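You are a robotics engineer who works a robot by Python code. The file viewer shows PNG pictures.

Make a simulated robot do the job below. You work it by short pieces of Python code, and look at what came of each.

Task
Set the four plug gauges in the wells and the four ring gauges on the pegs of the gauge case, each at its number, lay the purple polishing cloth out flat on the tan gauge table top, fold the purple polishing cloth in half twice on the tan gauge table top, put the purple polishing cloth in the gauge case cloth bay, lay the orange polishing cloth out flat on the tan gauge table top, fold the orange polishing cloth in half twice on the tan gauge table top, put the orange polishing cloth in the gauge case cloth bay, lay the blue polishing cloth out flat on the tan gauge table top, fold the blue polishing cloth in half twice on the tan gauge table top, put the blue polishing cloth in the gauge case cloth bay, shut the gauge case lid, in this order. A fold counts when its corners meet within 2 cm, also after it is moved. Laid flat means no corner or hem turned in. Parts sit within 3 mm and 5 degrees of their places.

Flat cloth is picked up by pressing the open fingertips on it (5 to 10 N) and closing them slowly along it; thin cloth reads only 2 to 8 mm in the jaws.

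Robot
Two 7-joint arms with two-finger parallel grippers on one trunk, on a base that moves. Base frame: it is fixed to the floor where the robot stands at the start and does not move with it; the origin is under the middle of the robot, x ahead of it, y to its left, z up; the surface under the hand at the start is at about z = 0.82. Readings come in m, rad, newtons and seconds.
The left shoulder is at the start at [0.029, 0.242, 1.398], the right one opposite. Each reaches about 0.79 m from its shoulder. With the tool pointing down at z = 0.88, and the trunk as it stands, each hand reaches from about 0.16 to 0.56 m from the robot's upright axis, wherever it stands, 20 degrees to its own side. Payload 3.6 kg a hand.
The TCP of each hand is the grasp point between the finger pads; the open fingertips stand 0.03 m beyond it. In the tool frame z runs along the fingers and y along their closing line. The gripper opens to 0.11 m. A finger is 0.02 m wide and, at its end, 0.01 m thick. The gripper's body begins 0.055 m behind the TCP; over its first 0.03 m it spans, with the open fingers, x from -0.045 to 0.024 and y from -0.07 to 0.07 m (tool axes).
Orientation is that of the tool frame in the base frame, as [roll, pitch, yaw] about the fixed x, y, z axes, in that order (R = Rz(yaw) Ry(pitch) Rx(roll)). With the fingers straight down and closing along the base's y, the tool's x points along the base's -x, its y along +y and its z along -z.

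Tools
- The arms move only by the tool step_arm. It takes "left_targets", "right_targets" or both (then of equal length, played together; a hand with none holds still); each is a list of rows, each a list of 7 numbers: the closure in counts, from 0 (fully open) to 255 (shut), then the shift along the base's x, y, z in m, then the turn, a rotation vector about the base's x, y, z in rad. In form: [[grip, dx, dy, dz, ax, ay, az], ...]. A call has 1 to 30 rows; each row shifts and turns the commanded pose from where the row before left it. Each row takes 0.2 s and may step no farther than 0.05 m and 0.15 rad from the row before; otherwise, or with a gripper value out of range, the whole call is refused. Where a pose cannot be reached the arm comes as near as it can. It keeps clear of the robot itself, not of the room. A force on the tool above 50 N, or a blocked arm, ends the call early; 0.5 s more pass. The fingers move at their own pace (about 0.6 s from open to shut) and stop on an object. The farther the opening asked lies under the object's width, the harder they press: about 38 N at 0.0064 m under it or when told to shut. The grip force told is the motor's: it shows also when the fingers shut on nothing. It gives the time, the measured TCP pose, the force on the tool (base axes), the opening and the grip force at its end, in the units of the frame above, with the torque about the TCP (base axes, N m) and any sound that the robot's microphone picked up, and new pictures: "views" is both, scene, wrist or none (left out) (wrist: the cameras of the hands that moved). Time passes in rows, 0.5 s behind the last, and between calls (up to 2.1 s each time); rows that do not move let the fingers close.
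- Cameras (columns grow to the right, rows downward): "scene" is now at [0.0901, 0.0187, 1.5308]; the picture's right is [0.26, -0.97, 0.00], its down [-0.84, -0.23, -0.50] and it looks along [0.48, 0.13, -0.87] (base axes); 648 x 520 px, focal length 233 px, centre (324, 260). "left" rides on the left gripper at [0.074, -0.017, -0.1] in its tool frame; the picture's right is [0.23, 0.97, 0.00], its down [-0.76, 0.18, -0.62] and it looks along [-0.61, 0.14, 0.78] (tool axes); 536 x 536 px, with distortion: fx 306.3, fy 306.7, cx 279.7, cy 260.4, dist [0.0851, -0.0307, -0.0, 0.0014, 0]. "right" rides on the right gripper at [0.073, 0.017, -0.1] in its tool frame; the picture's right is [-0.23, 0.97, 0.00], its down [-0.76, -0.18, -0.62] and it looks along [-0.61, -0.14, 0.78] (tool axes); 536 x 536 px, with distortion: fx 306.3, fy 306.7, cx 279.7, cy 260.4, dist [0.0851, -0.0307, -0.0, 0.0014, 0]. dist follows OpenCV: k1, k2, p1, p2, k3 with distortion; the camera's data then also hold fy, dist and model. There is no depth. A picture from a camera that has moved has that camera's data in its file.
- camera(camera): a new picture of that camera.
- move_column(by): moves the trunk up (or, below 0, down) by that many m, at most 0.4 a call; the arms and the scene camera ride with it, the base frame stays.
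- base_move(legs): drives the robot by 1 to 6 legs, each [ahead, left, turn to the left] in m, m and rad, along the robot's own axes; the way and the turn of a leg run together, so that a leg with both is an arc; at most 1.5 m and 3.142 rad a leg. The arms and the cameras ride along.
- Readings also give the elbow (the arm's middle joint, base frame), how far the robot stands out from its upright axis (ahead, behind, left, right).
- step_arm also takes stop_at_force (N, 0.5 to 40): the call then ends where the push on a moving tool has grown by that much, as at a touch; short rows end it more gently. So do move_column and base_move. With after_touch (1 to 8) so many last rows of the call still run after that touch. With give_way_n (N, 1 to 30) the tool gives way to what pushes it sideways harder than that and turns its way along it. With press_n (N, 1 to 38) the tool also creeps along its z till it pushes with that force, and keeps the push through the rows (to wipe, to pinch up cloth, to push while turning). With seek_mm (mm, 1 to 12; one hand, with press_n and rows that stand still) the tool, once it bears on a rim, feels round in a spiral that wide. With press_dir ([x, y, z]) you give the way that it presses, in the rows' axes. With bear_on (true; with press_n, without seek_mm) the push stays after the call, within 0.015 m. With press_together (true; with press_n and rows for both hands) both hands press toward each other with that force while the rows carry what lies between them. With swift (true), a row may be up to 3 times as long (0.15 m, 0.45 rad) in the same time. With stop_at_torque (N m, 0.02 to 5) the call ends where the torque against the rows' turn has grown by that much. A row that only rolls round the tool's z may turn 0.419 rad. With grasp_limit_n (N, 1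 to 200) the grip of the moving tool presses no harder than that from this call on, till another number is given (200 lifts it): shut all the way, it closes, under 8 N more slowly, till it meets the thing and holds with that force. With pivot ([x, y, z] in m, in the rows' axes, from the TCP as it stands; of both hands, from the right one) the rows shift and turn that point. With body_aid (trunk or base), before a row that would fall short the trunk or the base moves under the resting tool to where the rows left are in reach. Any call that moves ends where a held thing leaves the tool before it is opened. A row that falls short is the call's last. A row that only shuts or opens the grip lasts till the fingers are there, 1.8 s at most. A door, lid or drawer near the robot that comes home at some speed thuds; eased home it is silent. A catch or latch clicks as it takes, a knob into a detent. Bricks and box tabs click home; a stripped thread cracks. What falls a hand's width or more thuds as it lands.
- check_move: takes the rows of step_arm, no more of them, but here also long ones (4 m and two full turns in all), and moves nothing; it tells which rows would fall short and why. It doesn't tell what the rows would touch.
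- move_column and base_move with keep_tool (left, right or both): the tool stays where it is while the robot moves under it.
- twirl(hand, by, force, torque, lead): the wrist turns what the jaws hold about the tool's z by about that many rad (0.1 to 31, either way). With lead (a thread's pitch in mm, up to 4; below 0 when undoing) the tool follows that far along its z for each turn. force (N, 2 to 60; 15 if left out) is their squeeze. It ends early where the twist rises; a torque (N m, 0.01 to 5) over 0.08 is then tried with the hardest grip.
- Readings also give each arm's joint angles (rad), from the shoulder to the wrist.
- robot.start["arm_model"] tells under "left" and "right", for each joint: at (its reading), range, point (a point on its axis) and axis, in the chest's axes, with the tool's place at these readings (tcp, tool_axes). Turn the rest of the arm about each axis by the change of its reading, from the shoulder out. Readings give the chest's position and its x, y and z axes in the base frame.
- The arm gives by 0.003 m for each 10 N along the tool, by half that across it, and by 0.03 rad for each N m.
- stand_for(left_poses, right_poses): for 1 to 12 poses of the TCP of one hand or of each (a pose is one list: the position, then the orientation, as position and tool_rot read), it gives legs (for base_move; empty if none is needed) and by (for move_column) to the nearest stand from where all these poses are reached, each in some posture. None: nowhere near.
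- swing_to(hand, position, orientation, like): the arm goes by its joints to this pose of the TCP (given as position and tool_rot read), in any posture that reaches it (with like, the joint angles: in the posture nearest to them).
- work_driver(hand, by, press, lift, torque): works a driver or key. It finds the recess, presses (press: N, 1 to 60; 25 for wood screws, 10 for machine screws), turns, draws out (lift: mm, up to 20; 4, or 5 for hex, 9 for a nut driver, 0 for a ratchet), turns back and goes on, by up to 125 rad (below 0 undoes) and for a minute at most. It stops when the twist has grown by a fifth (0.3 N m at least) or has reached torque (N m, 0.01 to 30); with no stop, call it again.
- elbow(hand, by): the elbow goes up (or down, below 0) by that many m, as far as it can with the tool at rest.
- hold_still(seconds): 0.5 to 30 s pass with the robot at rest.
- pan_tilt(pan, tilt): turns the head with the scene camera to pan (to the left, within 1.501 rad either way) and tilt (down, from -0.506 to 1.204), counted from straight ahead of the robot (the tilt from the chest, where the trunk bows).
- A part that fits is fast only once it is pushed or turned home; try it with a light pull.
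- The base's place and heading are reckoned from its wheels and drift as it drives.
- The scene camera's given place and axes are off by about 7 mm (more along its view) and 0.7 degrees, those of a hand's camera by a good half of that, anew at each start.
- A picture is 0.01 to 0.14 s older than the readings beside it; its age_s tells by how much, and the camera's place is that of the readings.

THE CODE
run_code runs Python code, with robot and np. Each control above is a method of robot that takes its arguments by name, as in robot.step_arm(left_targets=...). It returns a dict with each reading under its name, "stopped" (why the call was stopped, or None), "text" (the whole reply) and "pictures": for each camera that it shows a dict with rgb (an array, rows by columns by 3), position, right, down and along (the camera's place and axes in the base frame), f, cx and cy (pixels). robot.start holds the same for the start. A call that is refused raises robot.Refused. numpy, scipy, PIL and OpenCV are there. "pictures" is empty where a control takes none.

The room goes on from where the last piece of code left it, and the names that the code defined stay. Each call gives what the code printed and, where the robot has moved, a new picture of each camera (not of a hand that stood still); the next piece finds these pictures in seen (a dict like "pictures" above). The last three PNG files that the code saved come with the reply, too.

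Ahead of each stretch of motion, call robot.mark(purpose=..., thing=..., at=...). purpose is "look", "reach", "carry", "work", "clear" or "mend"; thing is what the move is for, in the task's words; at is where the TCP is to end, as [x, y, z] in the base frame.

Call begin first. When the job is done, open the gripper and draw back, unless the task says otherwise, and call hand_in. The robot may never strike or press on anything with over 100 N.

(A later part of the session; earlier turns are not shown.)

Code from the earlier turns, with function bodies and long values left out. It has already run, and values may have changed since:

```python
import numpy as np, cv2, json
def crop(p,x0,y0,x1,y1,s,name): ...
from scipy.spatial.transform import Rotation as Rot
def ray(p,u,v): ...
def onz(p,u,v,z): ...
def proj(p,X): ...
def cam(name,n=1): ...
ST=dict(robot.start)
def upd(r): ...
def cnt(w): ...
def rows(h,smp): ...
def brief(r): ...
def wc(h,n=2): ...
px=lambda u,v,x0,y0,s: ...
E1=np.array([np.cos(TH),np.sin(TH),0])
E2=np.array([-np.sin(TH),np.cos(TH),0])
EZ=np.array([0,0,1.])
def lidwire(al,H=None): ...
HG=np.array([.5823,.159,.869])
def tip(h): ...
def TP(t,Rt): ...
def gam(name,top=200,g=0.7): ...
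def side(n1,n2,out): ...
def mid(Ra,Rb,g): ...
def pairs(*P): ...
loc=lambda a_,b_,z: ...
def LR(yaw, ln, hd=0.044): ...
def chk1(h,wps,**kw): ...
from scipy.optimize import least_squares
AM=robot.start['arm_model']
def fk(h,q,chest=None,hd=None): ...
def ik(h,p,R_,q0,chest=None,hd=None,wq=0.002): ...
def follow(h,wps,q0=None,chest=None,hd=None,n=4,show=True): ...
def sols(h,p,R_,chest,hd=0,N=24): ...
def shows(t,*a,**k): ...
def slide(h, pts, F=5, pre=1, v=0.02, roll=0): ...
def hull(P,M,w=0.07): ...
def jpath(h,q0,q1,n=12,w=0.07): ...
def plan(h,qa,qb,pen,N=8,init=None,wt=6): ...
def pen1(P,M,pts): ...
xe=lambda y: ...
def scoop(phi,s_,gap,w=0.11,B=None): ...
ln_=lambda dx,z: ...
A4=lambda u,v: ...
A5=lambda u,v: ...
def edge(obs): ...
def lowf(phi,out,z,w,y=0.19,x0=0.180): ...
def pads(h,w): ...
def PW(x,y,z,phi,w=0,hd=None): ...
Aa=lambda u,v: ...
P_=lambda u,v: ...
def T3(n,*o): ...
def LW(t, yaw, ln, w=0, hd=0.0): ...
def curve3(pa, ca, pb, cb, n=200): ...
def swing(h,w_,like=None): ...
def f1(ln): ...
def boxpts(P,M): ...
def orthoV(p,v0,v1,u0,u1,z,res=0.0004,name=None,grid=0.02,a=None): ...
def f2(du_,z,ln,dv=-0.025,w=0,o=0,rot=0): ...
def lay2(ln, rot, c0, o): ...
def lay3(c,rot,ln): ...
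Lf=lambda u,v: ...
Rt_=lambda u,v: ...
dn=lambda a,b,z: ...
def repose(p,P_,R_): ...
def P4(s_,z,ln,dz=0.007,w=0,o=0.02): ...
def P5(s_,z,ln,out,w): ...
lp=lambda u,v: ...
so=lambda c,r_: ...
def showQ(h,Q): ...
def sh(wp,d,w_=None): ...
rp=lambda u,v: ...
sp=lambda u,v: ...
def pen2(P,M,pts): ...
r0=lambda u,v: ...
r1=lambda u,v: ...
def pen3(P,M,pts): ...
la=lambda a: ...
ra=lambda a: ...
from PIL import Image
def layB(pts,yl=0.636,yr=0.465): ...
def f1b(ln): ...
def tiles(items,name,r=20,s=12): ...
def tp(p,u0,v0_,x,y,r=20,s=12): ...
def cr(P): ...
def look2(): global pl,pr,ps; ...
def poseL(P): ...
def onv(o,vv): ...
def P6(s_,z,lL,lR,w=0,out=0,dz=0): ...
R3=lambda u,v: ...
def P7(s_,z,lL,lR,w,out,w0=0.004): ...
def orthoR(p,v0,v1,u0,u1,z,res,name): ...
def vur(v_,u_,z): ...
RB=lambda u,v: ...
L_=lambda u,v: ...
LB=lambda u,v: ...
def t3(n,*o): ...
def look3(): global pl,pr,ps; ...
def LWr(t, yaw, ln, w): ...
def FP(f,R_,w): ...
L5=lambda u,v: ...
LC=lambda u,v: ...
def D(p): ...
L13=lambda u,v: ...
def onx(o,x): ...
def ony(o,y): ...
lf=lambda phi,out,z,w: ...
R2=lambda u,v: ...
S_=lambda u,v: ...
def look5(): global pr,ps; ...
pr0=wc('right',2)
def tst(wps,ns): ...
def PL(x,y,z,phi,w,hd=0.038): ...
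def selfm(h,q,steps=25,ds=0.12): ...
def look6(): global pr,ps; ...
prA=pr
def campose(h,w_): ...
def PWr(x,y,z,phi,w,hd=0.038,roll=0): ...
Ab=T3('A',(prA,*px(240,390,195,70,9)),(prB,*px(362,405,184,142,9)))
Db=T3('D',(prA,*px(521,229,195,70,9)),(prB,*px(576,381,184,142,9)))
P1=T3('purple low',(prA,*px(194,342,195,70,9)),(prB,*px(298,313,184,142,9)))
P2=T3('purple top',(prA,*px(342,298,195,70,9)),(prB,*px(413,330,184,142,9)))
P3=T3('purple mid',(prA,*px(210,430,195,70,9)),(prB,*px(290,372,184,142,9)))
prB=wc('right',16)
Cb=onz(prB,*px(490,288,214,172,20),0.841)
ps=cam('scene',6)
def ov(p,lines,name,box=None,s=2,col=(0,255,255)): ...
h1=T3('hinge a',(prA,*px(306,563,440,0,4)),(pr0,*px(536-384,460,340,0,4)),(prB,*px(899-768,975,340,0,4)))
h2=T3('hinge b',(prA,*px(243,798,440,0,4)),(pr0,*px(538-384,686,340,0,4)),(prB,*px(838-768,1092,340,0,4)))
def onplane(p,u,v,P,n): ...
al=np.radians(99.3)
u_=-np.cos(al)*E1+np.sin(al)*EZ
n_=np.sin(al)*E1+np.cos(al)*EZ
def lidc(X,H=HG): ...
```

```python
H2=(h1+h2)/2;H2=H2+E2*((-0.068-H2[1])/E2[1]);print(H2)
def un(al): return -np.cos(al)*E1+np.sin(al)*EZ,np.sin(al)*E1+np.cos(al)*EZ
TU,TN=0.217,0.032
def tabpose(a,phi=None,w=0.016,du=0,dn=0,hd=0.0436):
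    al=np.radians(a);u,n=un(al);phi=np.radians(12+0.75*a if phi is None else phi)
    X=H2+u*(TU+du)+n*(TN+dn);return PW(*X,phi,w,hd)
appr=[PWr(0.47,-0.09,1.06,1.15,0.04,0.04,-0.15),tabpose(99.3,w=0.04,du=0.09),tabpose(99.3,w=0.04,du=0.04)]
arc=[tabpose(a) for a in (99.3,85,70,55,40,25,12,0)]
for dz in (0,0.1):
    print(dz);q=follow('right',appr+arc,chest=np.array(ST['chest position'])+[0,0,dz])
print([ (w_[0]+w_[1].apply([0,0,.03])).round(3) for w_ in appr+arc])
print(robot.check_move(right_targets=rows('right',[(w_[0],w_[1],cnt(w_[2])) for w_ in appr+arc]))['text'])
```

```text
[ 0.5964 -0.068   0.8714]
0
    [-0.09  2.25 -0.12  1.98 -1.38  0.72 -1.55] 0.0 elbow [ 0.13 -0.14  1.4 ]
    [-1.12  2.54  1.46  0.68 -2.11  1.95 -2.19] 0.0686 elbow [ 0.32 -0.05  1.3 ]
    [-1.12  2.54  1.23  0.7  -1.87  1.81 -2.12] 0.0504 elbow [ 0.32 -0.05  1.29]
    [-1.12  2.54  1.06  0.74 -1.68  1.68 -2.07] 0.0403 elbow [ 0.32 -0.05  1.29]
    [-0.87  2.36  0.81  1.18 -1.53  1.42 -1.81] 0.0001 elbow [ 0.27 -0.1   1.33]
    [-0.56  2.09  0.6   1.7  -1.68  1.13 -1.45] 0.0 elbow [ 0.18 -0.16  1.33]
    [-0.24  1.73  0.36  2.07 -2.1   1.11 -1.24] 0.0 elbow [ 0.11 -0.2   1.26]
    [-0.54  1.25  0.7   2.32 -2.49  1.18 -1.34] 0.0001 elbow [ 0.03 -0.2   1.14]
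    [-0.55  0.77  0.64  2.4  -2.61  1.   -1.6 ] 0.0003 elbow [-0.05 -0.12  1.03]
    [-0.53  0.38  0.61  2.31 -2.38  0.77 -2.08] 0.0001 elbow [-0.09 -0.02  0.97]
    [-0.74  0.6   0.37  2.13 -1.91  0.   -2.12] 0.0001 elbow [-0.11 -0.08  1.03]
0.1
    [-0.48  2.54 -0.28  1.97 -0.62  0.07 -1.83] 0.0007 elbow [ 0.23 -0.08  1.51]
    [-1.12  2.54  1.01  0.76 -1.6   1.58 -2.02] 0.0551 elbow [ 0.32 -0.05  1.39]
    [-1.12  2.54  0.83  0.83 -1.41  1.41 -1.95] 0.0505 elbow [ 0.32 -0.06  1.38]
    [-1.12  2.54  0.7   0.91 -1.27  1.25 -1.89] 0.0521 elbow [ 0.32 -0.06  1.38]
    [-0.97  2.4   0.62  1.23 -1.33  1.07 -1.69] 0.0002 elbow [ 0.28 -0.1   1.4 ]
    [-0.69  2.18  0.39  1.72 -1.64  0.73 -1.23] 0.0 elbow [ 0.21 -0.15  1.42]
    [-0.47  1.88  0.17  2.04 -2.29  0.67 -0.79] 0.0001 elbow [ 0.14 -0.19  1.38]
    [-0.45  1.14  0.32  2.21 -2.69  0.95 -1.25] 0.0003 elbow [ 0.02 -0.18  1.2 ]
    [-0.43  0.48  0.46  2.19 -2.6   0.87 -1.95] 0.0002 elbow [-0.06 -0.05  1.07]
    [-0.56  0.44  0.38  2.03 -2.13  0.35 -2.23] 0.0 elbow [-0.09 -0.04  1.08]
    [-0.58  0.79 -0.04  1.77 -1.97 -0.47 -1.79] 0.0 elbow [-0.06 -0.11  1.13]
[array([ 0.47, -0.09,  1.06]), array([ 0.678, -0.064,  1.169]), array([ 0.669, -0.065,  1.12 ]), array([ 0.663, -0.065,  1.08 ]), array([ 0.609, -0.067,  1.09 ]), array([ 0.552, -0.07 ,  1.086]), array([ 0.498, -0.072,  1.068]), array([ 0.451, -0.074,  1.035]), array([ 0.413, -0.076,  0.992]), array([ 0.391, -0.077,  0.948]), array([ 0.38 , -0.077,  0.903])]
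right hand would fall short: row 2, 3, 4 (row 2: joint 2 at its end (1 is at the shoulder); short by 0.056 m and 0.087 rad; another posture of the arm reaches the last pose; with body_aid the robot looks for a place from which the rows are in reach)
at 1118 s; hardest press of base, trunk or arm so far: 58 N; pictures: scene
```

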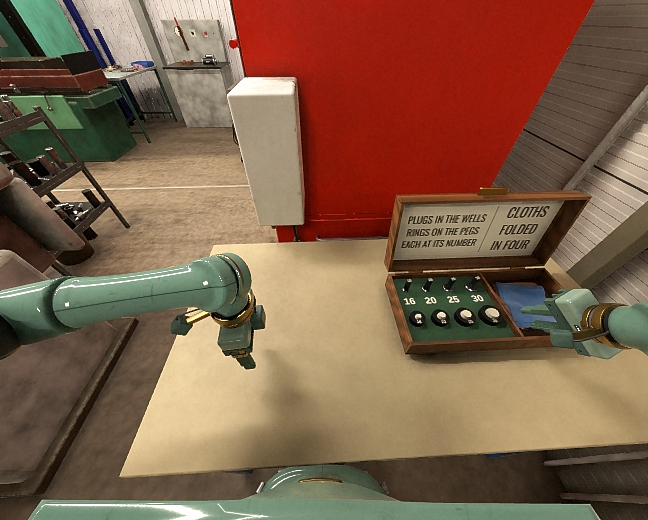

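```python
def tabpose(a,phi=None,w=0.016,du=0,dn=0,sl=0,flip=False,ph0=14,ph1=80):
    al=np.radians(a);u,n=un(al);phi=np.radians(ph0+(ph1-ph0)*a/99.3 if phi is None else phi)
    X=H2+u*(TU+du)+n*(TN+dn)
    z=np.cos(phi)*E1-np.sin(phi)*EZ;yv=np.sin(phi)*E1+np.cos(phi)*EZ
    z=np.cos(sl)*z-np.sin(sl)*E2      # sl>0: the hand comes from the left
    if flip: yv=-yv
    R_=Rot.from_matrix(np.stack([np.cross(yv,z),yv,z],1))
    return (TP(X,R_),R_,w)
print(tabpose(50)[1].apply([1,0,0]),PW(0,0,0,.8)[1].apply([1,0,0]))
lo,hi=np.array(AM['right']['range']).T
CH=np.array(ST['chest position'])
def trace(h,wps,q,chest,n=3):
    p0,R0,_=fk(h,q,chest);Q=[];E=[];er=0
    for w in wps:
        for k in range(1,n+1):
            q,e,pts=ik(h,p0+(w[0]-p0)*k/n,mid(R0,w[1],k/n),q,chest);Q.append(q);E.append(pts[3]);er=max(er,e)
        p0,R0=np.array(w[0]),w[1]
    return np.array(Q),np.array(E),er
import time;t0=time.time();res=[]
for dz in (0,0.12):
  for sl in (0,0.4):
    for flip in (False,True):
        ch=CH+[0,0,dz];w0=tabpose(99.3,du=0.04,sl=sl,flip=flip)
        for q,m,e in sols('right',w0[0],w0[1],ch,None,N=14):
            Q,E,er=trace('right',[tabpose(a,sl=sl,flip=flip) for a in (99.3,80,60,40,20,0)],q,ch)
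            mg=np.minimum(Q-lo,hi-Q).min()
            if er<0.003: print(dz,sl,flip,'q0',q.round(1),'q1',Q[-1].round(1),'marg %.2f'%mg,'ey %.2f'%E[:,1].min(),'ez %.2f'%E[:,2].min(),'maxstep %.2f'%np.abs(np.diff(Q,axis=0)).max(),'q6min %.2f'%np.abs(Q[:,5]).min());res.append((dz,sl,flip,q))
print(time.time()-t0)
```

```text
[-0.0436  0.999  -0.    ] [-0.038   0.9993 -0.    ]
0.12 0 False q0 [ 1.6  0.1  1.2  0.5 -0.5 -1.9  1.6] q1 [-0.3 -0.   0.7  1.7  1.9 -0.8  0.2] marg 0.23 ey 0.06 ez 1.02 maxstep 0.42 q6min 0.81
0.12 0 True q0 [ 1.6  0.5 -1.2  0.5  1.8 -1.8 -1.1] q1 [ 0.4  1.3 -1.6  1.7 -1.  -1.3  1.4] marg 0.33 ey -0.21 ez 1.22 maxstep 0.45 q6min 0.61
0.12 0 True q0 [ 1.4  0.3 -0.1  0.5  1.  -2.  -1.2] q1 [-0.2 -0.1  0.8  1.7  1.8 -1.  -2.9] marg 0.12 ey -0.11 ez 1.03 maxstep 0.47 q6min 0.54
0.12 0.4 False q0 [ 1.7  0.5 -1.6  0.8  1.7 -1.8  2.4] q1 [-0.4 -0.   0.4  1.8 -0.2  0.   1.8] marg 0.16 ey -0.14 ez 1.04 maxstep 0.60 q6min 0.03
0.12 0.4 False q0 [ 1.3  0.   0.3  0.8  0.1 -2.   1.9] q1 [-0.4 -0.   0.4  1.8 -0.1  0.   1.7] marg 0.23 ey 0.06 ez 1.03 maxstep 0.32 q6min 0.03
0.12 0.4 True q0 [ 1.6  0.5 -1.3  0.8  1.5 -1.9 -0.7] q1 [ 0.5  1.1 -1.6  1.8 -0.4 -1.7  1.2] marg 0.23 ey -0.20 ez 1.18 maxstep 0.32 q6min 1.47
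0.12 0.4 True q0 [ 1.4  0.4 -0.6  0.8  1.  -2.1 -0.8] q1 [-0.   1.1 -1.   1.8 -0.7 -1.5  1. ] marg 0.23 ey -0.20 ez 1.16 maxstep 0.32 q6min 1.43
0.12 0.4 True q0 [1.3 0.1 0.3 0.8 1.9 2.  0.6] q1 [-0.4 -0.   0.4  1.8  2.3 -0.   2.5] marg 0.13 ey -0.07 ez 1.02 maxstep 0.60 q6min 0.04
16.21370577812195
at 1118 s; hardest press of base, trunk or arm so far: 58 N; pictures: none, as the robot has not moved
```

```python
qn=np.array(ST['right_joint angles'])
for dx in (0,0.06):
 for dz in (0,0.1):
  for sl in (-0.6,-0.3,0):
    ch=CH+[dx,0,dz]
    wps=[PWr(0.47+dx/2,-0.1,1.06,1.15,0.04,0.04-sl/2,-0.15),tabpose(99.3,du=0.04,sl=sl,ph1=78)]+[tabpose(a,sl=sl,ph1=78) for a in (99.3,80,60,40,20,0)]
    Q,E,er=trace('right',wps,qn,ch)
    mg=np.minimum(Q-lo,hi-Q).min()
    print(dx,dz,sl,'err %.3f'%er,'qtop',Q[8].round(1),'q1',Q[-1].round(1),'marg %.2f'%mg,'maxstep %.2f'%np.abs(np.diff(Q,axis=0)).max(),'q6min %.2f'%np.abs(Q[6:,5]).min())
```

```text
0 0 -0.6 err 0.056 qtop [-1.1  2.5  0.5  0.5 -0.5  1.7 -2.6] q1 [-0.4  0.5  0.6  1.9 -1.6  1.2 -3. ] marg 0.03 maxstep 0.61 q6min 1.04
0 0 -0.3 err 0.031 qtop [-1.1  2.5  0.8  0.6 -1.1  1.6 -2.3] q1 [-0.5  0.4  0.6  2.  -1.6  0.9 -3. ] marg 0.03 maxstep 0.56 q6min 0.80
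0 0 0 err 0.017 qtop [-1.1  2.5  1.   0.7 -1.6  1.6 -2. ] q1 [-0.7  0.5  0.4  2.1 -2.   0.2 -2.2] marg 0.03 maxstep 0.77 q6min 0.17
0 0.1 -0.6 err 0.086 qtop [-1.1  2.5  0.2  0.8 -0.2  1.3 -2.6] q1 [-0.4  0.6  0.4  1.7 -1.6  1.  -3. ] marg 0.03 maxstep 0.58 q6min 0.69
0 0.1 -0.3 err 0.037 qtop [-1.1  2.5  0.5  0.8 -0.6  1.2 -2.3] q1 [ 0.1  1.3 -1.2  1.6 -1.6 -1.  -1.3] marg 0.03 maxstep 0.71 q6min 0.04
0 0.1 0 err 0.021 qtop [-1.1  2.5  0.7  0.9 -1.2  1.1 -1.9] q1 [-0.6  0.7  0.   1.8 -2.  -0.4 -1.8] marg 0.03 maxstep 0.56 q6min 0.00
0.06 0 -0.6 err 0.061 qtop [-1.1  2.4  0.6  0.6 -0.7  1.8 -2.6] q1 [-0.6  0.5  0.8  2.  -1.6  1.2 -3. ] marg 0.03 maxstep 0.75 q6min 1.20
0.06 0 -0.3 err 0.024 qtop [-0.9  2.4  0.7  1.  -1.1  1.5 -2.2] q1 [-0.7  0.3  0.7  2.1 -1.6  0.9 -3. ] marg 0.03 maxstep 0.52 q6min 0.94
0.06 0 0 err 0.009 qtop [-0.9  2.4  0.8  1.2 -1.5  1.4 -1.8] q1 [-0.7  0.2  0.6  2.2 -1.6  0.6 -2.9] marg 0.03 maxstep 0.90 q6min 0.56
0.06 0.1 -0.6 err 0.100 qtop [-1.1  2.5  0.1  0.8 -0.1  1.5 -2.8] q1 [-0.6  0.5  0.5  1.8 -1.6  1.  -3. ] marg 0.03 maxstep 0.57 q6min 0.89
0.06 0.1 -0.3 err 0.000 qtop [-1.   2.4  0.5  1.  -0.8  1.2 -2.2] q1 [ 0.4  1.4 -1.7  1.7 -1.4 -1.3 -1.3] marg 0.11 maxstep 0.83 q6min 0.07
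0.06 0.1 0 err 0.079 qtop [-1.   2.4  0.6  1.2 -1.3  1.1 -1.7] q1 [ 0.6  1.4 -2.   1.8 -0.9 -1.5 -1.6] marg 0.03 maxstep 1.90 q6min 0.07
at 1118 s; hardest press of base, trunk or arm so far: 58 N; pictures: none, as the robot has not moved
```

```python
def freepose(X,phi,sl,flip,w=0.04):
    z=np.cos(phi)*E1-np.sin(phi)*EZ;yv=np.sin(phi)*E1+np.cos(phi)*EZ
    z=np.cos(sl)*z-np.sin(sl)*E2
    if flip: yv=-yv
    R_=Rot.from_matrix(np.stack([np.cross(yv,z),yv,z],1));return (TP(X,R_),R_,w)
for dz in (0.12,0.2,0.28):
  for sl in (0.15,0.3):
    ch=CH+[0,0,dz];w0=tabpose(99.3,du=0.04,sl=sl,flip=True)
    q,e,_=ik('right',w0[0],w0[1],np.array([1.4,0.4,-0.6,0.8,1.0,-2.1,-0.8]),ch)
    Q,E,er=trace('right',[tabpose(a,sl=sl,flip=True) for a in (99.3,80,60,40,20,0)],q,ch)
    print(dz,sl,'e %.3f %.3f'%(e,er),'q0',q.round(1),'q1',Q[-1].round(1),'marg %.2f'%np.minimum(Q-lo,hi-Q).min(),'maxstep %.2f'%np.abs(np.diff(Q,axis=0)).max(),'q6min %.2f'%np.abs(Q[:,5]).min())
    Qb,_,eb=trace('right',[freepose((0.50,-0.08,1.15),1.15,sl,True)],q,ch);print('    mid',Qb[-1].round(1),round(eb,4))
print(ST['chest position'],ST['chest axes'],ST['trunk travel left (down, up)'])
```

```text
0.12 0.15 e 0.000 0.000 q0 [ 1.4  0.4 -0.5  0.7  1.2 -2.1 -1. ] q1 [-0.5  0.3  0.2  1.8 -0.2  0.1 -1. ] marg 0.27 maxstep 0.36 q6min 0.10
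    mid [ 0.9  1.2 -0.6  2.   1.7 -1.9 -0.4] 0.0001
0.12 0.3 e 0.000 0.000 q0 [ 1.4  0.4 -0.6  0.8  1.1 -2.1 -0.9] q1 [-0.2  1.1 -0.8  1.8 -0.8 -1.3  1. ] marg 0.23 maxstep 0.33 q6min 1.23
    mid [ 1.1  1.2 -0.8  2.   1.6 -2.1 -0.2] 0.0001
0.2 0.15 e 0.000 0.000 q0 [ 1.3  0.4 -0.5  0.6  1.1 -1.8 -1.1] q1 [-0.3  0.2  0.2  1.4 -0.3  0.4 -1.2] marg 0.46 maxstep 0.43 q6min 0.08
    mid [ 0.6  1.1 -0.4  1.9  1.5 -1.9 -0.5] 0.0
0.2 0.3 e 0.000 0.000 q0 [ 1.3  0.4 -0.6  0.7  1.  -1.8 -1. ] q1 [-0.3  0.7 -0.5  1.4 -1.4 -0.9  1. ] marg 0.43 maxstep 0.39 q6min 0.74
    mid [ 0.7  1.1 -0.5  2.   1.4 -2.  -0.4] 0.0
0.28 0.15 e 0.005 0.011 q0 [ 1.3  0.3 -0.6  0.2  1.  -1.4 -1.3] q1 [-0.1  0.2  0.3  0.8 -0.5  0.8 -1.4] marg 0.17 maxstep 0.57 q6min 0.04
    mid [ 0.4  1.  -0.4  1.8  1.2 -1.6 -0.6] 0.0001
0.28 0.3 e 0.001 0.007 q0 [ 1.3  0.3 -0.7  0.3  0.9 -1.4 -1.2] q1 [-0.   0.5 -0.7  0.9 -1.6 -1.   1.5] marg 0.18 maxstep 0.61 q6min 0.67
    mid [ 0.5  1.  -0.5  1.9  1.1 -1.8 -0.5] 0.0001
[0.043, 0.3467, 1.2169] [[0.9925, -0.0057, -0.1221], [0.0057, 1.0, 0.0001], [0.1221, -0.0008, 0.9925]] [-0.33, 0.433]
at 1118 s; hardest press of base, trunk or arm so far: 58 N; pictures: none, as the robot has not moved
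```

```python
ch=CH+[-0.013,0,0.14];SL=0.4
w0=tabpose(99.3,du=0.04,sl=SL,flip=True)
q0,e,_=ik('right',w0[0],w0[1],np.array([1.4,0.4,-0.6,0.8,1.0,-2.1,-0.8]),ch,hd=-0.007);print(q0.round(2),e)
for X in [(0.50,-0.08,1.15),(0.56,-0.07,1.17),(0.62,-0.066,1.15)]:
    wm=freepose(X,1.25,SL,True);qm=follow('right',[wm],q0,ch,-0.007)
    for g in np.linspace(0,1,11):
        q=qn+(qm-qn)*g;P,M,pts=fk('right',q,ch,-0.007);Hh=hull(P,M,0.04)
        print('  %.1f'%g,(P+M.apply([0,0,.03])).round(3),M.apply([0,0,1]).round(2),'elb',pts[3].round(2),'wr',pts[5].round(2),'zmin %.3f xmax %.3f ymin %.3f'%(Hh[:,2].min(),Hh[:,0].max(),Hh[:,1].min()))
```

```text
[ 1.28  0.33 -0.68  0.6   0.96 -1.91 -0.93] 3.87892159896311e-05
    [ 1.09  1.09 -1.01  1.89  1.65 -2.18 -0.16] 0.0 elbow [ 0.2  -0.16  1.29]
  0.0 [ 0.44  -0.119  1.101] [ 0.68  0.02 -0.74] elb [ 0.19 -0.11  1.53] wr [ 0.29 -0.12  1.26] zmin 1.080 xmax 0.463 ymin -0.193
  0.1 [ 0.467 -0.169  1.153] [ 0.83 -0.13 -0.54] elb [ 0.14 -0.14  1.53] wr [ 0.28 -0.14  1.27] zmin 1.127 xmax 0.485 ymin -0.207
  0.2 [ 0.472 -0.223  1.193] [ 0.88 -0.31 -0.37] elb [ 0.11 -0.17  1.5 ] wr [ 0.28 -0.15  1.27] zmin 1.152 xmax 0.484 ymin -0.259
  0.3 [ 0.461 -0.27   1.212] [ 0.82 -0.5  -0.26] elb [ 0.08 -0.18  1.47] wr [ 0.28 -0.16  1.27] zmin 1.154 xmax 0.470 ymin -0.297
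  0.4 [ 0.445 -0.302  1.209] [ 0.71 -0.66 -0.25] elb [ 0.06 -0.2   1.44] wr [ 0.29 -0.16  1.26] zmin 1.155 xmax 0.463 ymin -0.326
  0.5 [ 0.432 -0.312  1.188] [ 0.59 -0.74 -0.32] elb [ 0.06 -0.21  1.4 ] wr [ 0.3  -0.15  1.26] zmin 1.154 xmax 0.457 ymin -0.333
  0.6 [ 0.43  -0.299  1.16 ] [ 0.48 -0.76 -0.44] elb [ 0.07 -0.21  1.36] wr [ 0.33 -0.13  1.26] zmin 1.150 xmax 0.458 ymin -0.319
  0.7 [ 0.44  -0.263  1.135] [ 0.4  -0.7  -0.59] elb [ 0.09 -0.2   1.33] wr [ 0.35 -0.11  1.26] zmin 1.122 xmax 0.473 ymin -0.280
  0.8 [ 0.459 -0.21   1.123] [ 0.35 -0.6  -0.72] elb [ 0.12 -0.2   1.31] wr [ 0.38 -0.08  1.28] zmin 1.108 xmax 0.496 ymin -0.224
  0.9 [ 0.481 -0.147  1.128] [ 0.32 -0.49 -0.81] elb [ 0.16 -0.18  1.29] wr [ 0.41 -0.04  1.31] zmin 1.113 xmax 0.523 ymin -0.171
  1.0 [ 0.5  -0.08  1.15] [ 0.31 -0.38 -0.87] elb [ 0.2  -0.16  1.29] wr [0.43 0.   1.34] zmin 1.137 xmax 0.544 ymin -0.123
    [ 1.18  0.9  -0.99  1.63  1.61 -2.23 -0.26] 0.0 elbow [ 0.25 -0.13  1.29]
  0.0 [ 0.44  -0.119  1.101] [ 0.68  0.02 -0.74] elb [ 0.19 -0.11  1.53] wr [ 0.29 -0.12  1.26] zmin 1.080 xmax 0.463 ymin -0.193
  0.1 [ 0.474 -0.179  1.159] [ 0.85 -0.14 -0.51] elb [ 0.14 -0.15  1.52] wr [ 0.29 -0.15  1.27] zmin 1.132 xmax 0.490 ymin -0.216
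  0.2 [ 0.48  -0.242  1.203] [ 0.88 -0.34 -0.32] elb [ 0.1  -0.17  1.5 ] wr [ 0.29 -0.17  1.27] zmin 1.156 xmax 0.490 ymin -0.273
  0.3 [ 0.468 -0.297  1.222] [ 0.81 -0.55 -0.2 ] elb [ 0.07 -0.19  1.46] wr [ 0.29 -0.18  1.27] zmin 1.158 xmax 0.478 ymin -0.319
  0.4 [ 0.451 -0.333  1.215] [ 0.68 -0.71 -0.19] elb [ 0.06 -0.2   1.42] wr [ 0.3  -0.18  1.26] zmin 1.155 xmax 0.471 ymin -0.356
  0.5 [ 0.442 -0.344  1.189] [ 0.54 -0.8  -0.28] elb [ 0.06 -0.21  1.37] wr [ 0.32 -0.17  1.25] zmin 1.151 xmax 0.468 ymin -0.363
  0.6 [ 0.448 -0.327  1.155] [ 0.42 -0.8  -0.42] elb [ 0.08 -0.21  1.33] wr [ 0.35 -0.15  1.25] zmin 1.146 xmax 0.478 ymin -0.345
  0.7 [ 0.469 -0.285  1.129] [ 0.35 -0.74 -0.58] elb [ 0.11 -0.2   1.3 ] wr [ 0.39 -0.12  1.26] zmin 1.116 xmax 0.506 ymin -0.300
  0.8 [ 0.5   -0.222  1.121] [ 0.32 -0.62 -0.72] elb [ 0.16 -0.18  1.28] wr [ 0.43 -0.09  1.28] zmin 1.106 xmax 0.542 ymin -0.235
  0.9 [ 0.533 -0.148  1.135] [ 0.31 -0.49 -0.82] elb [ 0.2  -0.16  1.28] wr [ 0.47 -0.04  1.31] zmin 1.120 xmax 0.577 ymin -0.172
  1.0 [ 0.56 -0.07  1.17] [ 0.31 -0.38 -0.87] elb [ 0.25 -0.13  1.29] wr [0.49 0.01 1.36] zmin 1.157 xmax 0.604 ymin -0.113
    [ 1.08  0.62 -0.71  1.3   1.29 -2.19 -0.53] 0.0 elbow [ 0.29 -0.06  1.25]
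  0.0 [ 0.44  -0.119  1.101] [ 0.68  0.02 -0.74] elb [ 0.19 -0.11  1.53] wr [ 0.29 -0.12  1.26] zmin 1.080 xmax 0.463 ymin -0.193
  0.1 [ 0.484 -0.18   1.162] [ 0.86 -0.13 -0.49] elb [ 0.14 -0.15  1.51] wr [ 0.29 -0.15  1.27] zmin 1.135 xmax 0.500 ymin -0.220
  0.2 [ 0.498 -0.247  1.211] [ 0.91 -0.33 -0.26] elb [ 0.1  -0.18  1.48] wr [ 0.3  -0.17  1.27] zmin 1.160 xmax 0.507 ymin -0.276
  0.3 [ 0.49  -0.309  1.236] [ 0.83 -0.54 -0.11] elb [ 0.08 -0.2   1.43] wr [ 0.31 -0.19  1.26] zmin 1.162 xmax 0.500 ymin -0.329
  0.4 [ 0.474 -0.354  1.231] [ 0.69 -0.72 -0.08] elb [ 0.07 -0.21  1.38] wr [ 0.32 -0.19  1.25] zmin 1.158 xmax 0.495 ymin -0.375
  0.5 [ 0.466 -0.373  1.202] [ 0.53 -0.83 -0.16] elb [ 0.08 -0.21  1.33] wr [ 0.35 -0.19  1.24] zmin 1.149 xmax 0.493 ymin -0.390
  0.6 [ 0.475 -0.361  1.162] [ 0.4  -0.86 -0.31] elb [ 0.1  -0.2   1.29] wr [ 0.39 -0.17  1.23] zmin 1.141 xmax 0.508 ymin -0.377
  0.7 [ 0.501 -0.319  1.127] [ 0.32 -0.8  -0.5 ] elb [ 0.14 -0.18  1.25] wr [ 0.43 -0.14  1.24] zmin 1.114 xmax 0.541 ymin -0.333
  0.8 [ 0.541 -0.25   1.109] [ 0.29 -0.68 -0.67] elb [ 0.19 -0.15  1.24] wr [ 0.48 -0.1   1.26] zmin 1.094 xmax 0.585 ymin -0.262
  0.9 [ 0.584 -0.163  1.117] [ 0.3  -0.53 -0.79] elb [ 0.24 -0.11  1.23] wr [ 0.52 -0.05  1.29] zmin 1.102 xmax 0.630 ymin -0.180
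  1.0 [ 0.62  -0.066  1.15 ] [ 0.31 -0.38 -0.87] elb [ 0.29 -0.06  1.25] wr [0.55 0.02 1.34] zmin 1.137 xmax 0.664 ymin -0.109
at 1118 s; hardest press of base, trunk or arm so far: 58 N; pictures: none, as the robot has not moved
```

```python
wpre=tabpose(99.3,du=0.075,sl=SL,flip=True,w=0.04,dn=-0.02)
qpre=follow('right',[wpre],q0,ch,-0.007)
def legs(qm,n=8):
    return np.vstack([np.linspace(qn,qm,n+1),np.linspace(qm,qpre,n+1)[1:]])
def f(qm):
    Q=legs(qm);tp=[];r=[];rs=[]
    for q in Q:
        P,M,pts=fk('right',q,ch,-0.007);Hh=hull(P,M,0.04);tp.append(P+M.apply([0,0,.03]));rs.append(M)
        r+=[40*np.maximum(0,-0.22-Hh[:,1]),40*np.maximum(0,np.minimum(Hh[:,0]-0.55,1.135-Hh[:,2])),40*np.maximum(0,1.0-Hh[:,2])]
    r+=[6*np.diff(tp,axis=0).ravel(),0.7*np.concatenate([(b*a.inv()).as_rotvec() for a,b in zip(rs[:-1],rs[1:])]),0.4*np.diff(Q,axis=0).ravel()]
    return np.concatenate(r)
qm=least_squares(f,(qn+qpre)/2,bounds=(lo+.2,hi-.2),max_nfev=40).x;print(qm.round(2))
for q in legs(qm,6):
    P,M,pts=fk('right',q,ch,-0.007);Hh=hull(P,M,0.04)
    print(q.round(1),(P+M.apply([0,0,.03])).round(3),M.apply([0,0,1]).round(2),M.apply([1,0,0]).round(1),'elb',pts[3].round(2),'zmin %.3f xmax %.3f ymin %.3f'%(Hh[:,2].min(),Hh[:,0].max(),Hh[:,1].min()))
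```

```text
[ 1.27  0.39 -0.67  0.8   1.11 -2.14 -0.79] 0.0 elbow [ 0.34 -0.    1.29]
[ 0.39  0.97 -0.6   2.2   0.2  -1.78 -1.91]
[-0.6  2.4 -0.5  2.1 -0.7 -0.5 -2. ] [ 0.44  -0.119  1.101] [ 0.68  0.02 -0.74] [-0.4  0.9 -0.3] elb [ 0.19 -0.11  1.53] zmin 1.080 xmax 0.463 ymin -0.193
[-0.4  2.2 -0.5  2.1 -0.5 -0.7 -2. ] [ 0.466 -0.133  1.139] [ 0.86 -0.02 -0.5 ] [-0.1  1.  -0.2] elb [ 0.13 -0.16  1.5 ] zmin 1.111 xmax 0.481 ymin -0.189
[-0.2  1.9 -0.5  2.1 -0.4 -0.9 -2. ] [ 0.48  -0.148  1.169] [ 0.95 -0.14 -0.28] [0.2 1.  0. ] elb [ 0.09 -0.19  1.45] zmin 1.125 xmax 0.490 ymin -0.184
[-0.1  1.7 -0.5  2.2 -0.2 -1.1 -1.9] [ 0.488 -0.155  1.186] [ 0.95 -0.29 -0.12] [0.3 0.9 0.2] elb [ 0.07 -0.21  1.38] zmin 1.118 xmax 0.492 ymin -0.190
[ 0.1  1.5 -0.6  2.2 -0.1 -1.4 -1.9] [ 0.496 -0.147  1.193] [ 0.9  -0.43 -0.06] [0.4 0.8 0.5] elb [ 0.07 -0.2   1.31] zmin 1.115 xmax 0.505 ymin -0.177
[ 0.2  1.2 -0.6  2.2  0.1 -1.6 -1.9] [ 0.509 -0.117  1.196] [ 0.85 -0.52 -0.08] [0.4 0.6 0.7] elb [ 0.1  -0.18  1.24] zmin 1.120 xmax 0.523 ymin -0.142
[ 0.4  1.  -0.6  2.2  0.2 -1.8 -1.9] [ 0.527 -0.066  1.206] [ 0.83 -0.54 -0.15] [0.4 0.4 0.8] elb [ 0.14 -0.14  1.19] zmin 1.141 xmax 0.543 ymin -0.091
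[ 0.5  0.9 -0.6  2.   0.4 -1.8 -1.7] [ 0.564 -0.102  1.183] [ 0.71 -0.64 -0.28] [0.5 0.2 0.9] elb [ 0.18 -0.12  1.19] zmin 1.138 xmax 0.584 ymin -0.126
[ 0.7  0.8 -0.6  1.7  0.5 -1.9 -1.5] [ 0.593 -0.123  1.164] [ 0.6  -0.68 -0.42] [ 0.5 -0.1  0.9] elb [ 0.21 -0.1   1.19] zmin 1.145 xmax 0.617 ymin -0.146
[ 0.8  0.7 -0.6  1.5  0.7 -2.  -1.4] [ 0.617 -0.129  1.15 ] [ 0.48 -0.67 -0.57] [ 0.4 -0.4  0.8] elb [ 0.25 -0.08  1.2 ] zmin 1.140 xmax 0.644 ymin -0.152
[ 1.   0.6 -0.6  1.3  0.8 -2.  -1.2] [ 0.636 -0.12   1.144] [ 0.37 -0.61 -0.71] [ 0.3 -0.7  0.7] elb [ 0.28 -0.06  1.23] zmin 1.134 xmax 0.673 ymin -0.140
[ 1.1  0.5 -0.7  1.   1.  -2.1 -1. ] [ 0.649 -0.098  1.146] [ 0.27 -0.51 -0.82] [ 0.1 -0.8  0.6] elb [ 0.31 -0.03  1.25] zmin 1.136 xmax 0.696 ymin -0.116
[ 1.3  0.4 -0.7  0.8  1.1 -2.1 -0.8] [ 0.655 -0.065  1.158] [ 0.18 -0.38 -0.91] [-0.  -0.9  0.4] elb [ 0.34 -0.    1.29] zmin 1.149 xmax 0.711 ymin -0.107
at 1118 s; hardest press of base, trunk or arm so far: 58 N; pictures: none, as the robot has not moved
```

```python
robot.mark(purpose='reach',thing='gauge case lid',at=list(map(float,tabpose(99.3,sl=SL,flip=True)[0])))
r=upd(robot.move_column(by=0.14));brief(r);print(ST['chest position'],ST['chest axes'],tip('right'))
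qn=np.array(ST['right_joint angles']);ch=np.array(ST['chest position'])
wpre=tabpose(99.3,du=0.085,sl=SL,flip=True,w=0.04,dn=-0.025)
qpre=follow('right',[wpre],qpre)
def f(qm):
    Q=legs(qm);tp=[];r=[];rs=[]
    for q in Q:
        P,M,pts=fk('right',q);Hh=hull(P,M,0.04);tp.append(P+M.apply([0,0,.03]));rs.append(M)
        r+=[40*np.maximum(0,-0.22-Hh[:,1]),40*np.maximum(0,np.minimum(Hh[:,0]-0.55,1.145-Hh[:,2])),40*np.maximum(0,1.0-Hh[:,2])]
    r+=[6*np.diff(tp,axis=0).ravel(),0.7*np.concatenate([(b*a.inv()).as_rotvec() for a,b in zip(rs[:-1],rs[1:])]),0.4*np.diff(Q,axis=0).ravel()]
    return np.concatenate(r)
qm=least_squares(f,qm,bounds=(lo+.2,hi-.2),max_nfev=40).x;print(qm.round(2))
for q in legs(qm,5):
    P,M,pts=fk('right',q);Hh=hull(P,M,0.04)
    print(q.round(1),(P+M.apply([0,0,.03])).round(3),M.apply([0,0,1]).round(2),'elb',pts[3].round(2),'zmin %.3f xmax %.3f ymin %.3f'%(Hh[:,2].min(),Hh[:,0].max(),Hh[:,1].min()))
prC=wc('right',4)
```

```text
t 1120.0
 left p [0.3679, 0.4978, 1.0521] rot [3.141, 0.004, 1.707] F [0.2, -0.3, -0.4] w 0.0801 gf 0.1 elbow [0.28 0.77 1.29] q [ 1.3  0.7 -1.7  2.   1.8 -1.7  0.5]
 right p [0.4031, -0.1195, 1.0754] rot [2.573, 0.256, 1.983] F [0.1, -0.4, 0.1] w 0.0244 gf 0.0 elbow [ 0.2  -0.11  1.51] q [-0.7  2.4 -0.4  2.  -0.7 -0.4 -2. ]
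[0.0133, 0.3466, 1.3568] [[0.9992, -0.0057, -0.039], [0.0057, 1.0, 0.0002], [0.039, -0.0004, 0.9992]] [ 0.4205 -0.1189  1.0509]
    [ 1.41  0.36 -0.76  0.63  1.12 -2.03 -0.87] 0.0 elbow [0.33 0.01 1.32]
[ 0.53  1.14 -0.75  2.22  0.31 -1.71 -1.86]
[-0.7  2.4 -0.4  2.  -0.7 -0.4 -2. ] [ 0.419 -0.119  1.051] [ 0.58  0.02 -0.82] elb [ 0.2  -0.11  1.5 ] zmin 1.033 xmax 0.445 ymin -0.194
[-0.4  2.2 -0.5  2.1 -0.5 -0.7 -2. ] [ 0.448 -0.153  1.11 ] [ 0.83 -0.07 -0.56] elb [ 0.13 -0.16  1.49] zmin 1.084 xmax 0.465 ymin -0.201
[-0.2  1.9 -0.5  2.1 -0.3 -0.9 -2. ] [ 0.458 -0.176  1.149] [ 0.92 -0.23 -0.32] elb [ 0.07 -0.2   1.43] zmin 1.107 xmax 0.469 ymin -0.211
[ 0.   1.6 -0.6  2.1 -0.1 -1.2 -1.9] [ 0.465 -0.176  1.166] [ 0.9  -0.39 -0.19] elb [ 0.05 -0.21  1.36] zmin 1.102 xmax 0.470 ymin -0.208
[ 0.3  1.4 -0.7  2.2  0.1 -1.5 -1.9] [ 0.481 -0.142  1.175] [ 0.86 -0.49 -0.17] elb [ 0.07 -0.2   1.29] zmin 1.107 xmax 0.491 ymin -0.170
[ 0.5  1.1 -0.7  2.2  0.3 -1.7 -1.9] [ 0.507 -0.073  1.196] [ 0.85 -0.49 -0.2 ] elb [ 0.12 -0.17  1.24] zmin 1.135 xmax 0.519 ymin -0.104
[ 0.7  1.  -0.8  1.9  0.5 -1.8 -1.7] [ 0.557 -0.124  1.179] [ 0.7  -0.63 -0.32] elb [ 0.16 -0.15  1.22] zmin 1.139 xmax 0.577 ymin -0.149
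[ 0.9  0.8 -0.8  1.6  0.6 -1.8 -1.5] [ 0.595 -0.149  1.164] [ 0.55 -0.68 -0.48] elb [ 0.21 -0.11  1.22] zmin 1.150 xmax 0.621 ymin -0.172
[ 1.1  0.7 -0.8  1.3  0.8 -1.9 -1.3] [ 0.625 -0.145  1.154] [ 0.41 -0.64 -0.65] elb [ 0.26 -0.08  1.24] zmin 1.146 xmax 0.657 ymin -0.166
[ 1.2  0.5 -0.8  1.   1.  -2.  -1.1] [ 0.645 -0.115  1.155] [ 0.29 -0.53 -0.8 ] elb [ 0.3  -0.03  1.27] zmin 1.145 xmax 0.690 ymin -0.132
[ 1.4  0.4 -0.8  0.6  1.1 -2.  -0.9] [ 0.652 -0.066  1.168] [ 0.18 -0.38 -0.91] elb [0.33 0.01 1.32] zmin 1.159 xmax 0.707 ymin -0.107
at 1120 s; hardest press of base, trunk or arm so far: 58 N; pictures: scene, right, left
```

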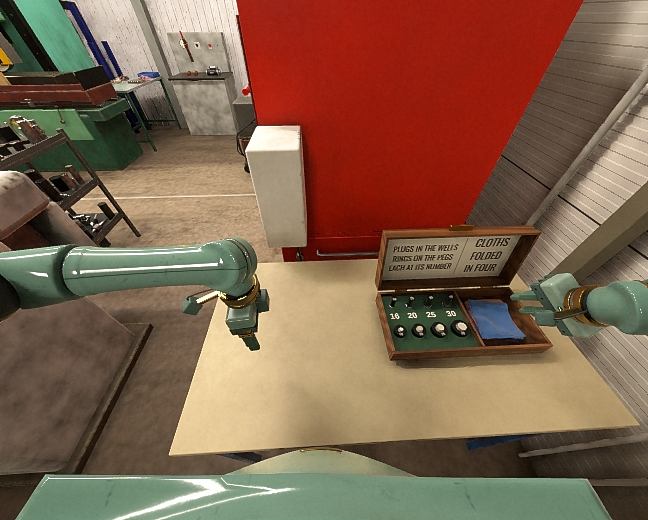

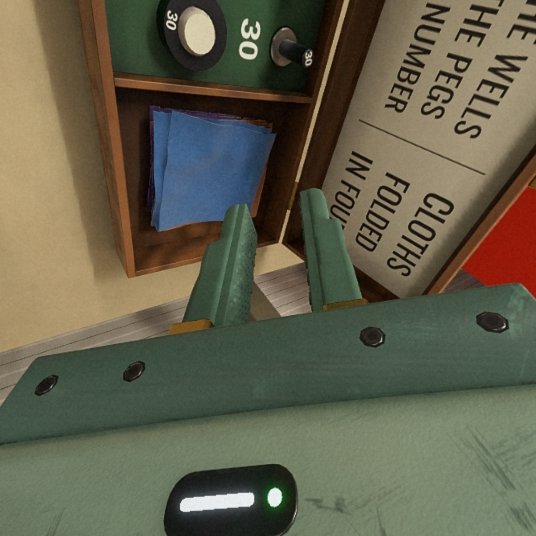

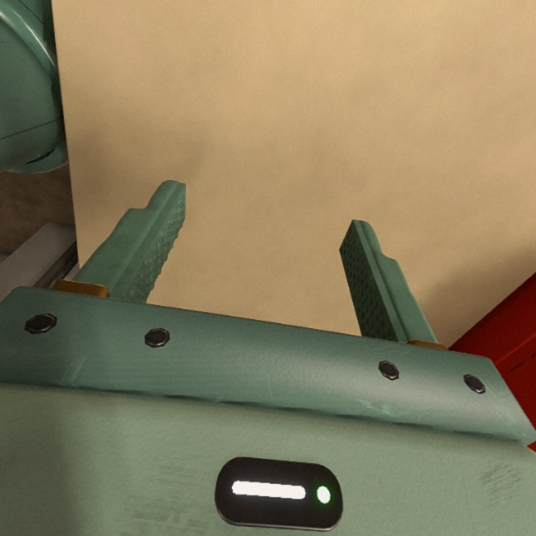

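```python
Q,E,er=trace('right',[tabpose(a,sl=SL,flip=True) for a in (99.3,80,60,40,20,0)],qpre,None);print(er,Q[2].round(2),Q[-1].round(2),np.minimum(Q-lo,hi-Q).min())
assert er<0.002
robot.mark(purpose='reach',thing='gauge case lid',at=list(map(float,tabpose(99.3,sl=SL,flip=True)[0])))
P,M,_=fk('right',qm)
r=swing('right',(P,M),qm)
prD=wc('right',3);Image.fromarray(prD['rgb']).save('/tmp/a.png')
if not r['stopped'] and np.abs(np.array(ST['right_joint angles'])-qm).max()<0.25:
    r=swing('right',wpre,qpre)
print(tip('right'),ST['chest position'])
```

```text
0.0014265662862642697 [ 1.4   0.24 -0.88  0.26  0.98 -1.6  -1.09] [-0.01  0.98 -1.01  1.69 -0.69 -1.37  0.98] 0.22924531282339117
t 1122.6
 left p [0.3672, 0.498, 1.0526] rot [3.141, 0.004, 1.707] F [-0.4, 0.1, 0.0] w 0.0801 gf 0.1 elbow [0.28 0.77 1.29] q [ 1.3  0.7 -1.7  2.   1.8 -1.7  0.5]
 right p [0.4823, -0.0585, 1.2021] rot [1.874, -0.827, 0.815] F [0.0, -0.6, 0.4] w 0.0244 gf 0.1 elbow [ 0.12 -0.17  1.23] q [ 0.5  1.1 -0.7  2.2  0.3 -1.7 -1.9]
t 1125.4
 left p [0.3674, 0.4979, 1.0528] rot [3.141, 0.004, 1.707] F [-0.1, -0.3, -0.2] w 0.0801 gf 0.0 elbow [0.28 0.77 1.29] q [ 1.4  0.7 -1.6  2.   1.8 -1.7  0.5]
 right p [0.6472, -0.0542, 1.1957] rot [-2.95, -0.394, -1.6] F [0.1, -0.2, 0.1] w 0.0244 gf 0.0 elbow [0.33 0.02 1.31] q [ 1.4  0.3 -0.7  0.6  1.1 -2.  -0.9]
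[ 0.6526 -0.0657  1.1685] [0.0133, 0.3465, 1.3562]
at 1125 s; hardest press of base, trunk or arm so far: 58 N; pictures: scene, right, a.png
```

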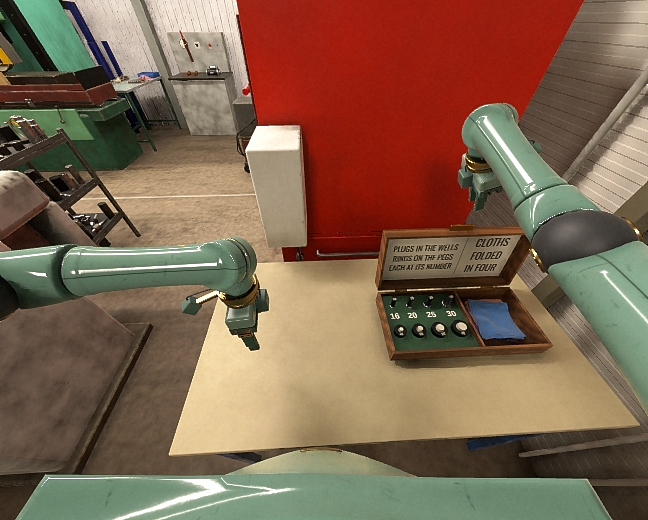

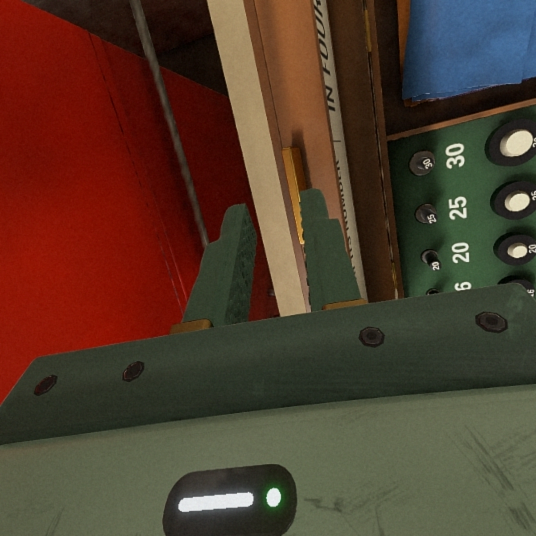

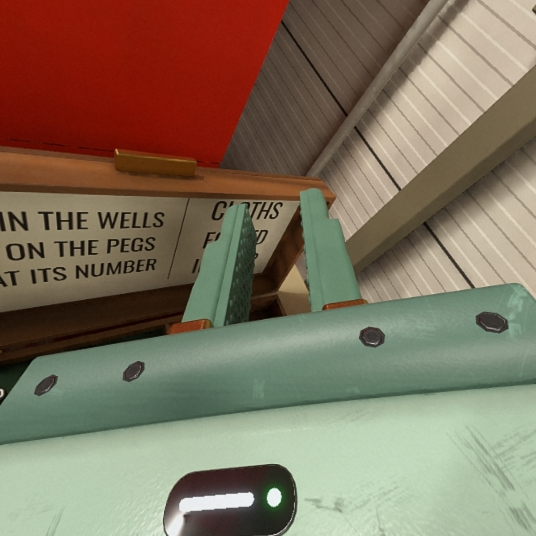

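```python
prE=wc('right',5)
crop(prD,100,130,210,200,9,'/tmp/a.png');gam('/tmp/a.png',200,.7)
crop(prE,240,120,350,260,8,'/tmp/b.png');gam('/tmp/b.png',200,.7)
print(prD['position'],prE['position'])
```

```text
[0.4272 0.0147 1.2878] [ 0.6098 -0.0835  1.3114]
at 1125 s; hardest press of base, trunk or arm so far: 58 N; pictures: a.png, b.png
```

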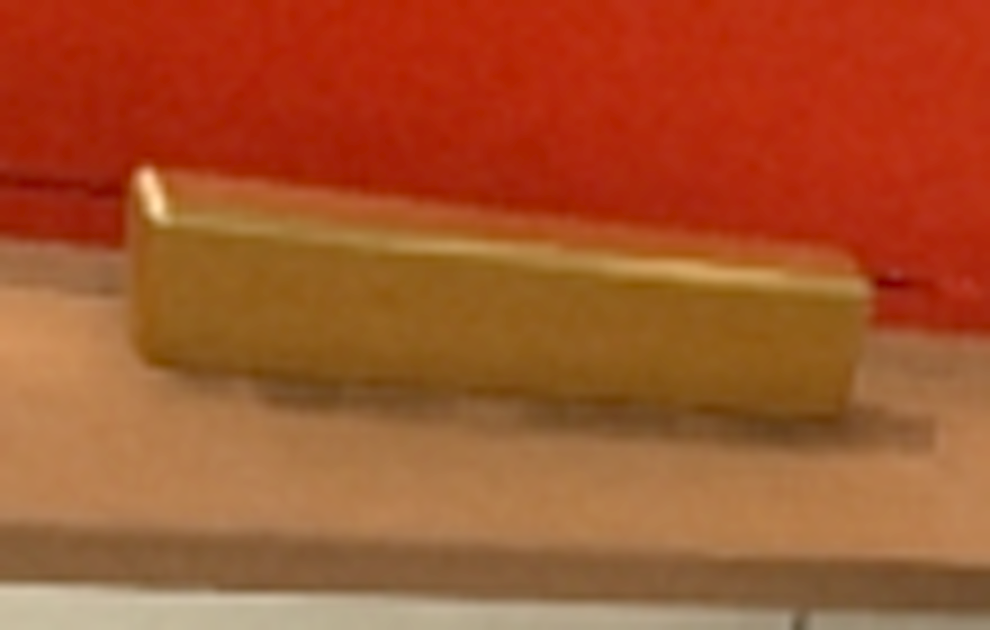

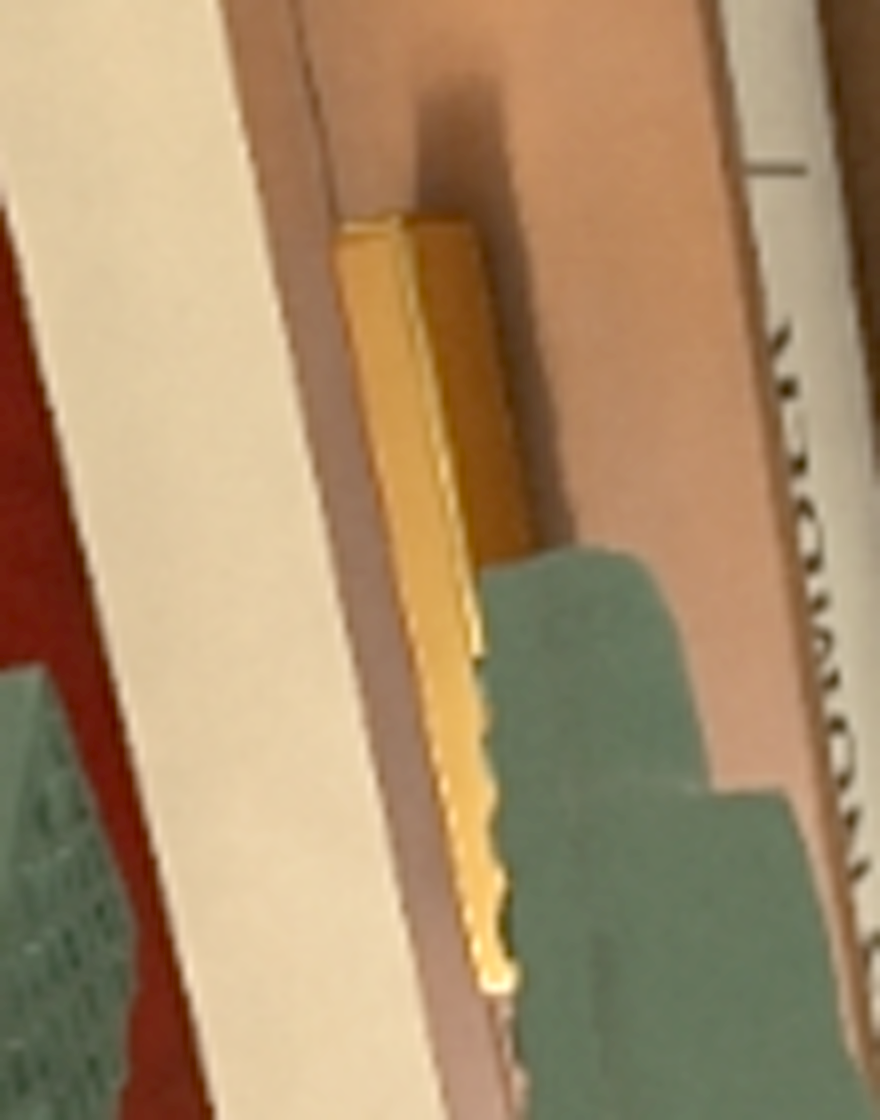

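```python
d_=lambda u,v:(prD,*px(u,v,100,130,9));e_=lambda u,v:(prE,*px(u,v,240,120,8))
al=np.radians(99.3);u_,n_=un(al)
pts_={'R near top':(d_(872,283),e_(405,217)),'R far top':(d_(848,245),e_(333,229)),'R near base':(d_(848,416),e_(477,222)),'L far top':(d_(138,167),e_(481,995))}
for k,o in pts_.items():
    X=T3(k,*o);print('    ',lidc(X,H2))
for nm,o in {'rim D':d_(500,543),'rim D2':d_(950,562),'top D':d_(950,332),'top D2':d_(50,242),'rim E':e_(700,20),'rim E2':e_(790,620),'top E':e_(222,10),'top E2':e_(440,1100)}.items():
    print(nm,[lidc(onplane(*o,H2+u_*uu,u_),H2)[1] for uu in(0.208,0.212)])
```

```text
R near top [ 0.6585 -0.0991  1.0975] [0.0003, 0.0003]
     [ 0.2329  0.0233 -0.0338]
R far top [ 0.6652 -0.0991  1.0962] [0.0001, 0.0001]
     [ 0.2328  0.0301 -0.034 ]
R near base [ 0.6553 -0.0992  1.0822] [0.001, 0.001]
     [ 0.2173  0.0226 -0.0337]
L far top [ 0.6625 -0.032   1.0953] [0.0005, 0.0005]
     [0.2319 0.0304 0.0331]
rim D [np.float64(0.0089), np.float64(0.0034)]
rim D2 [np.float64(0.0093), np.float64(0.0039)]
top D [np.float64(0.0557), np.float64(0.0492)]
top D2 [np.float64(0.0547), np.float64(0.0482)]
rim E [np.float64(0.0033), np.float64(0.0023)]
rim E2 [np.float64(0.0033), np.float64(0.0022)]
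top E [np.float64(0.0477), np.float64(0.0459)]
top E2 [np.float64(0.0481), np.float64(0.0463)]
at 1125 s; hardest press of base, trunk or arm so far: 58 N; pictures: none, as the robot has not moved
```

```python
TU,TN=0.2280,0.0267
def tabp(a,ins=None,w=0.013,du=0,dn=0,sl=None):
    al=np.radians(a);u,n=un(al);phi=np.radians(np.interp(a,[-5,0,20,40,70,99.3],[12,12,25,42,66,81]))
    if ins is None: ins=np.interp(abs(al-phi),[0,.33],[0.007,0.004])
    if sl is None: sl=np.interp(a,[0,70,99.3],[0.3,0.3,0.36])
    X=H2+u*(TU+du)+n*(TN+dn)+ins*(np.cos(phi)*E1-np.sin(phi)*EZ)
    return freepose(X,phi,sl,True,w)
wps=[tabp(99.3,w=0.0244,du=0.016),tabp(99.3,w=0.0244)]+[tabp(a) for a in (90,80,70,55,40,30,20,10,0)]
follow('right',wps)
print(robot.check_move(right_targets=rows('right',[(w_[0],w_[1],cnt(w_[2])) for w_ in wps]))['text'])
```

```text
[ 1.45  0.23 -0.79  0.24  0.97 -1.66 -1.12] 0.0026 elbow [0.34 0.05 1.33]
    [ 1.42  0.24 -0.8   0.25  0.97 -1.63 -1.12] 0.0016 elbow [0.34 0.05 1.32]
    [ 1.13  0.52 -0.72  1.01  1.17 -1.99 -0.75] 0.0 elbow [ 0.29 -0.04  1.25]
    [ 1.01  0.73 -0.76  1.39  1.3  -1.99 -0.57] 0.0 elbow [ 0.25 -0.09  1.23]
    [ 0.89  0.91 -0.79  1.66  1.31 -1.87 -0.46] 0.0 elbow [ 0.2  -0.13  1.23]
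    [ 0.61  1.16 -0.77  2.    1.01 -1.55 -0.29] 0.0 elbow [ 0.13 -0.17  1.25]
    [ 0.31  1.32 -0.81  2.16  0.48 -1.26  0.04] 0.0 elbow [ 0.08 -0.19  1.27]
    [ 0.12  1.33 -0.85  2.15  0.05 -1.19  0.34] 0.0 elbow [ 0.06 -0.19  1.26]
    [-0.01  1.25 -0.89  2.04 -0.35 -1.2   0.63] 0.0 elbow [ 0.04 -0.18  1.24]
    [-0.07  1.13 -0.92  1.87 -0.64 -1.22  0.85] 0.0 elbow [ 0.03 -0.17  1.2 ]
    [-0.08  0.99 -0.96  1.63 -0.89 -1.26  1.08] 0.0 elbow [ 0.02 -0.14  1.16]
every row is in reach
at 1125 s; hardest press of base, trunk or arm so far: 58 N; pictures: scene
```

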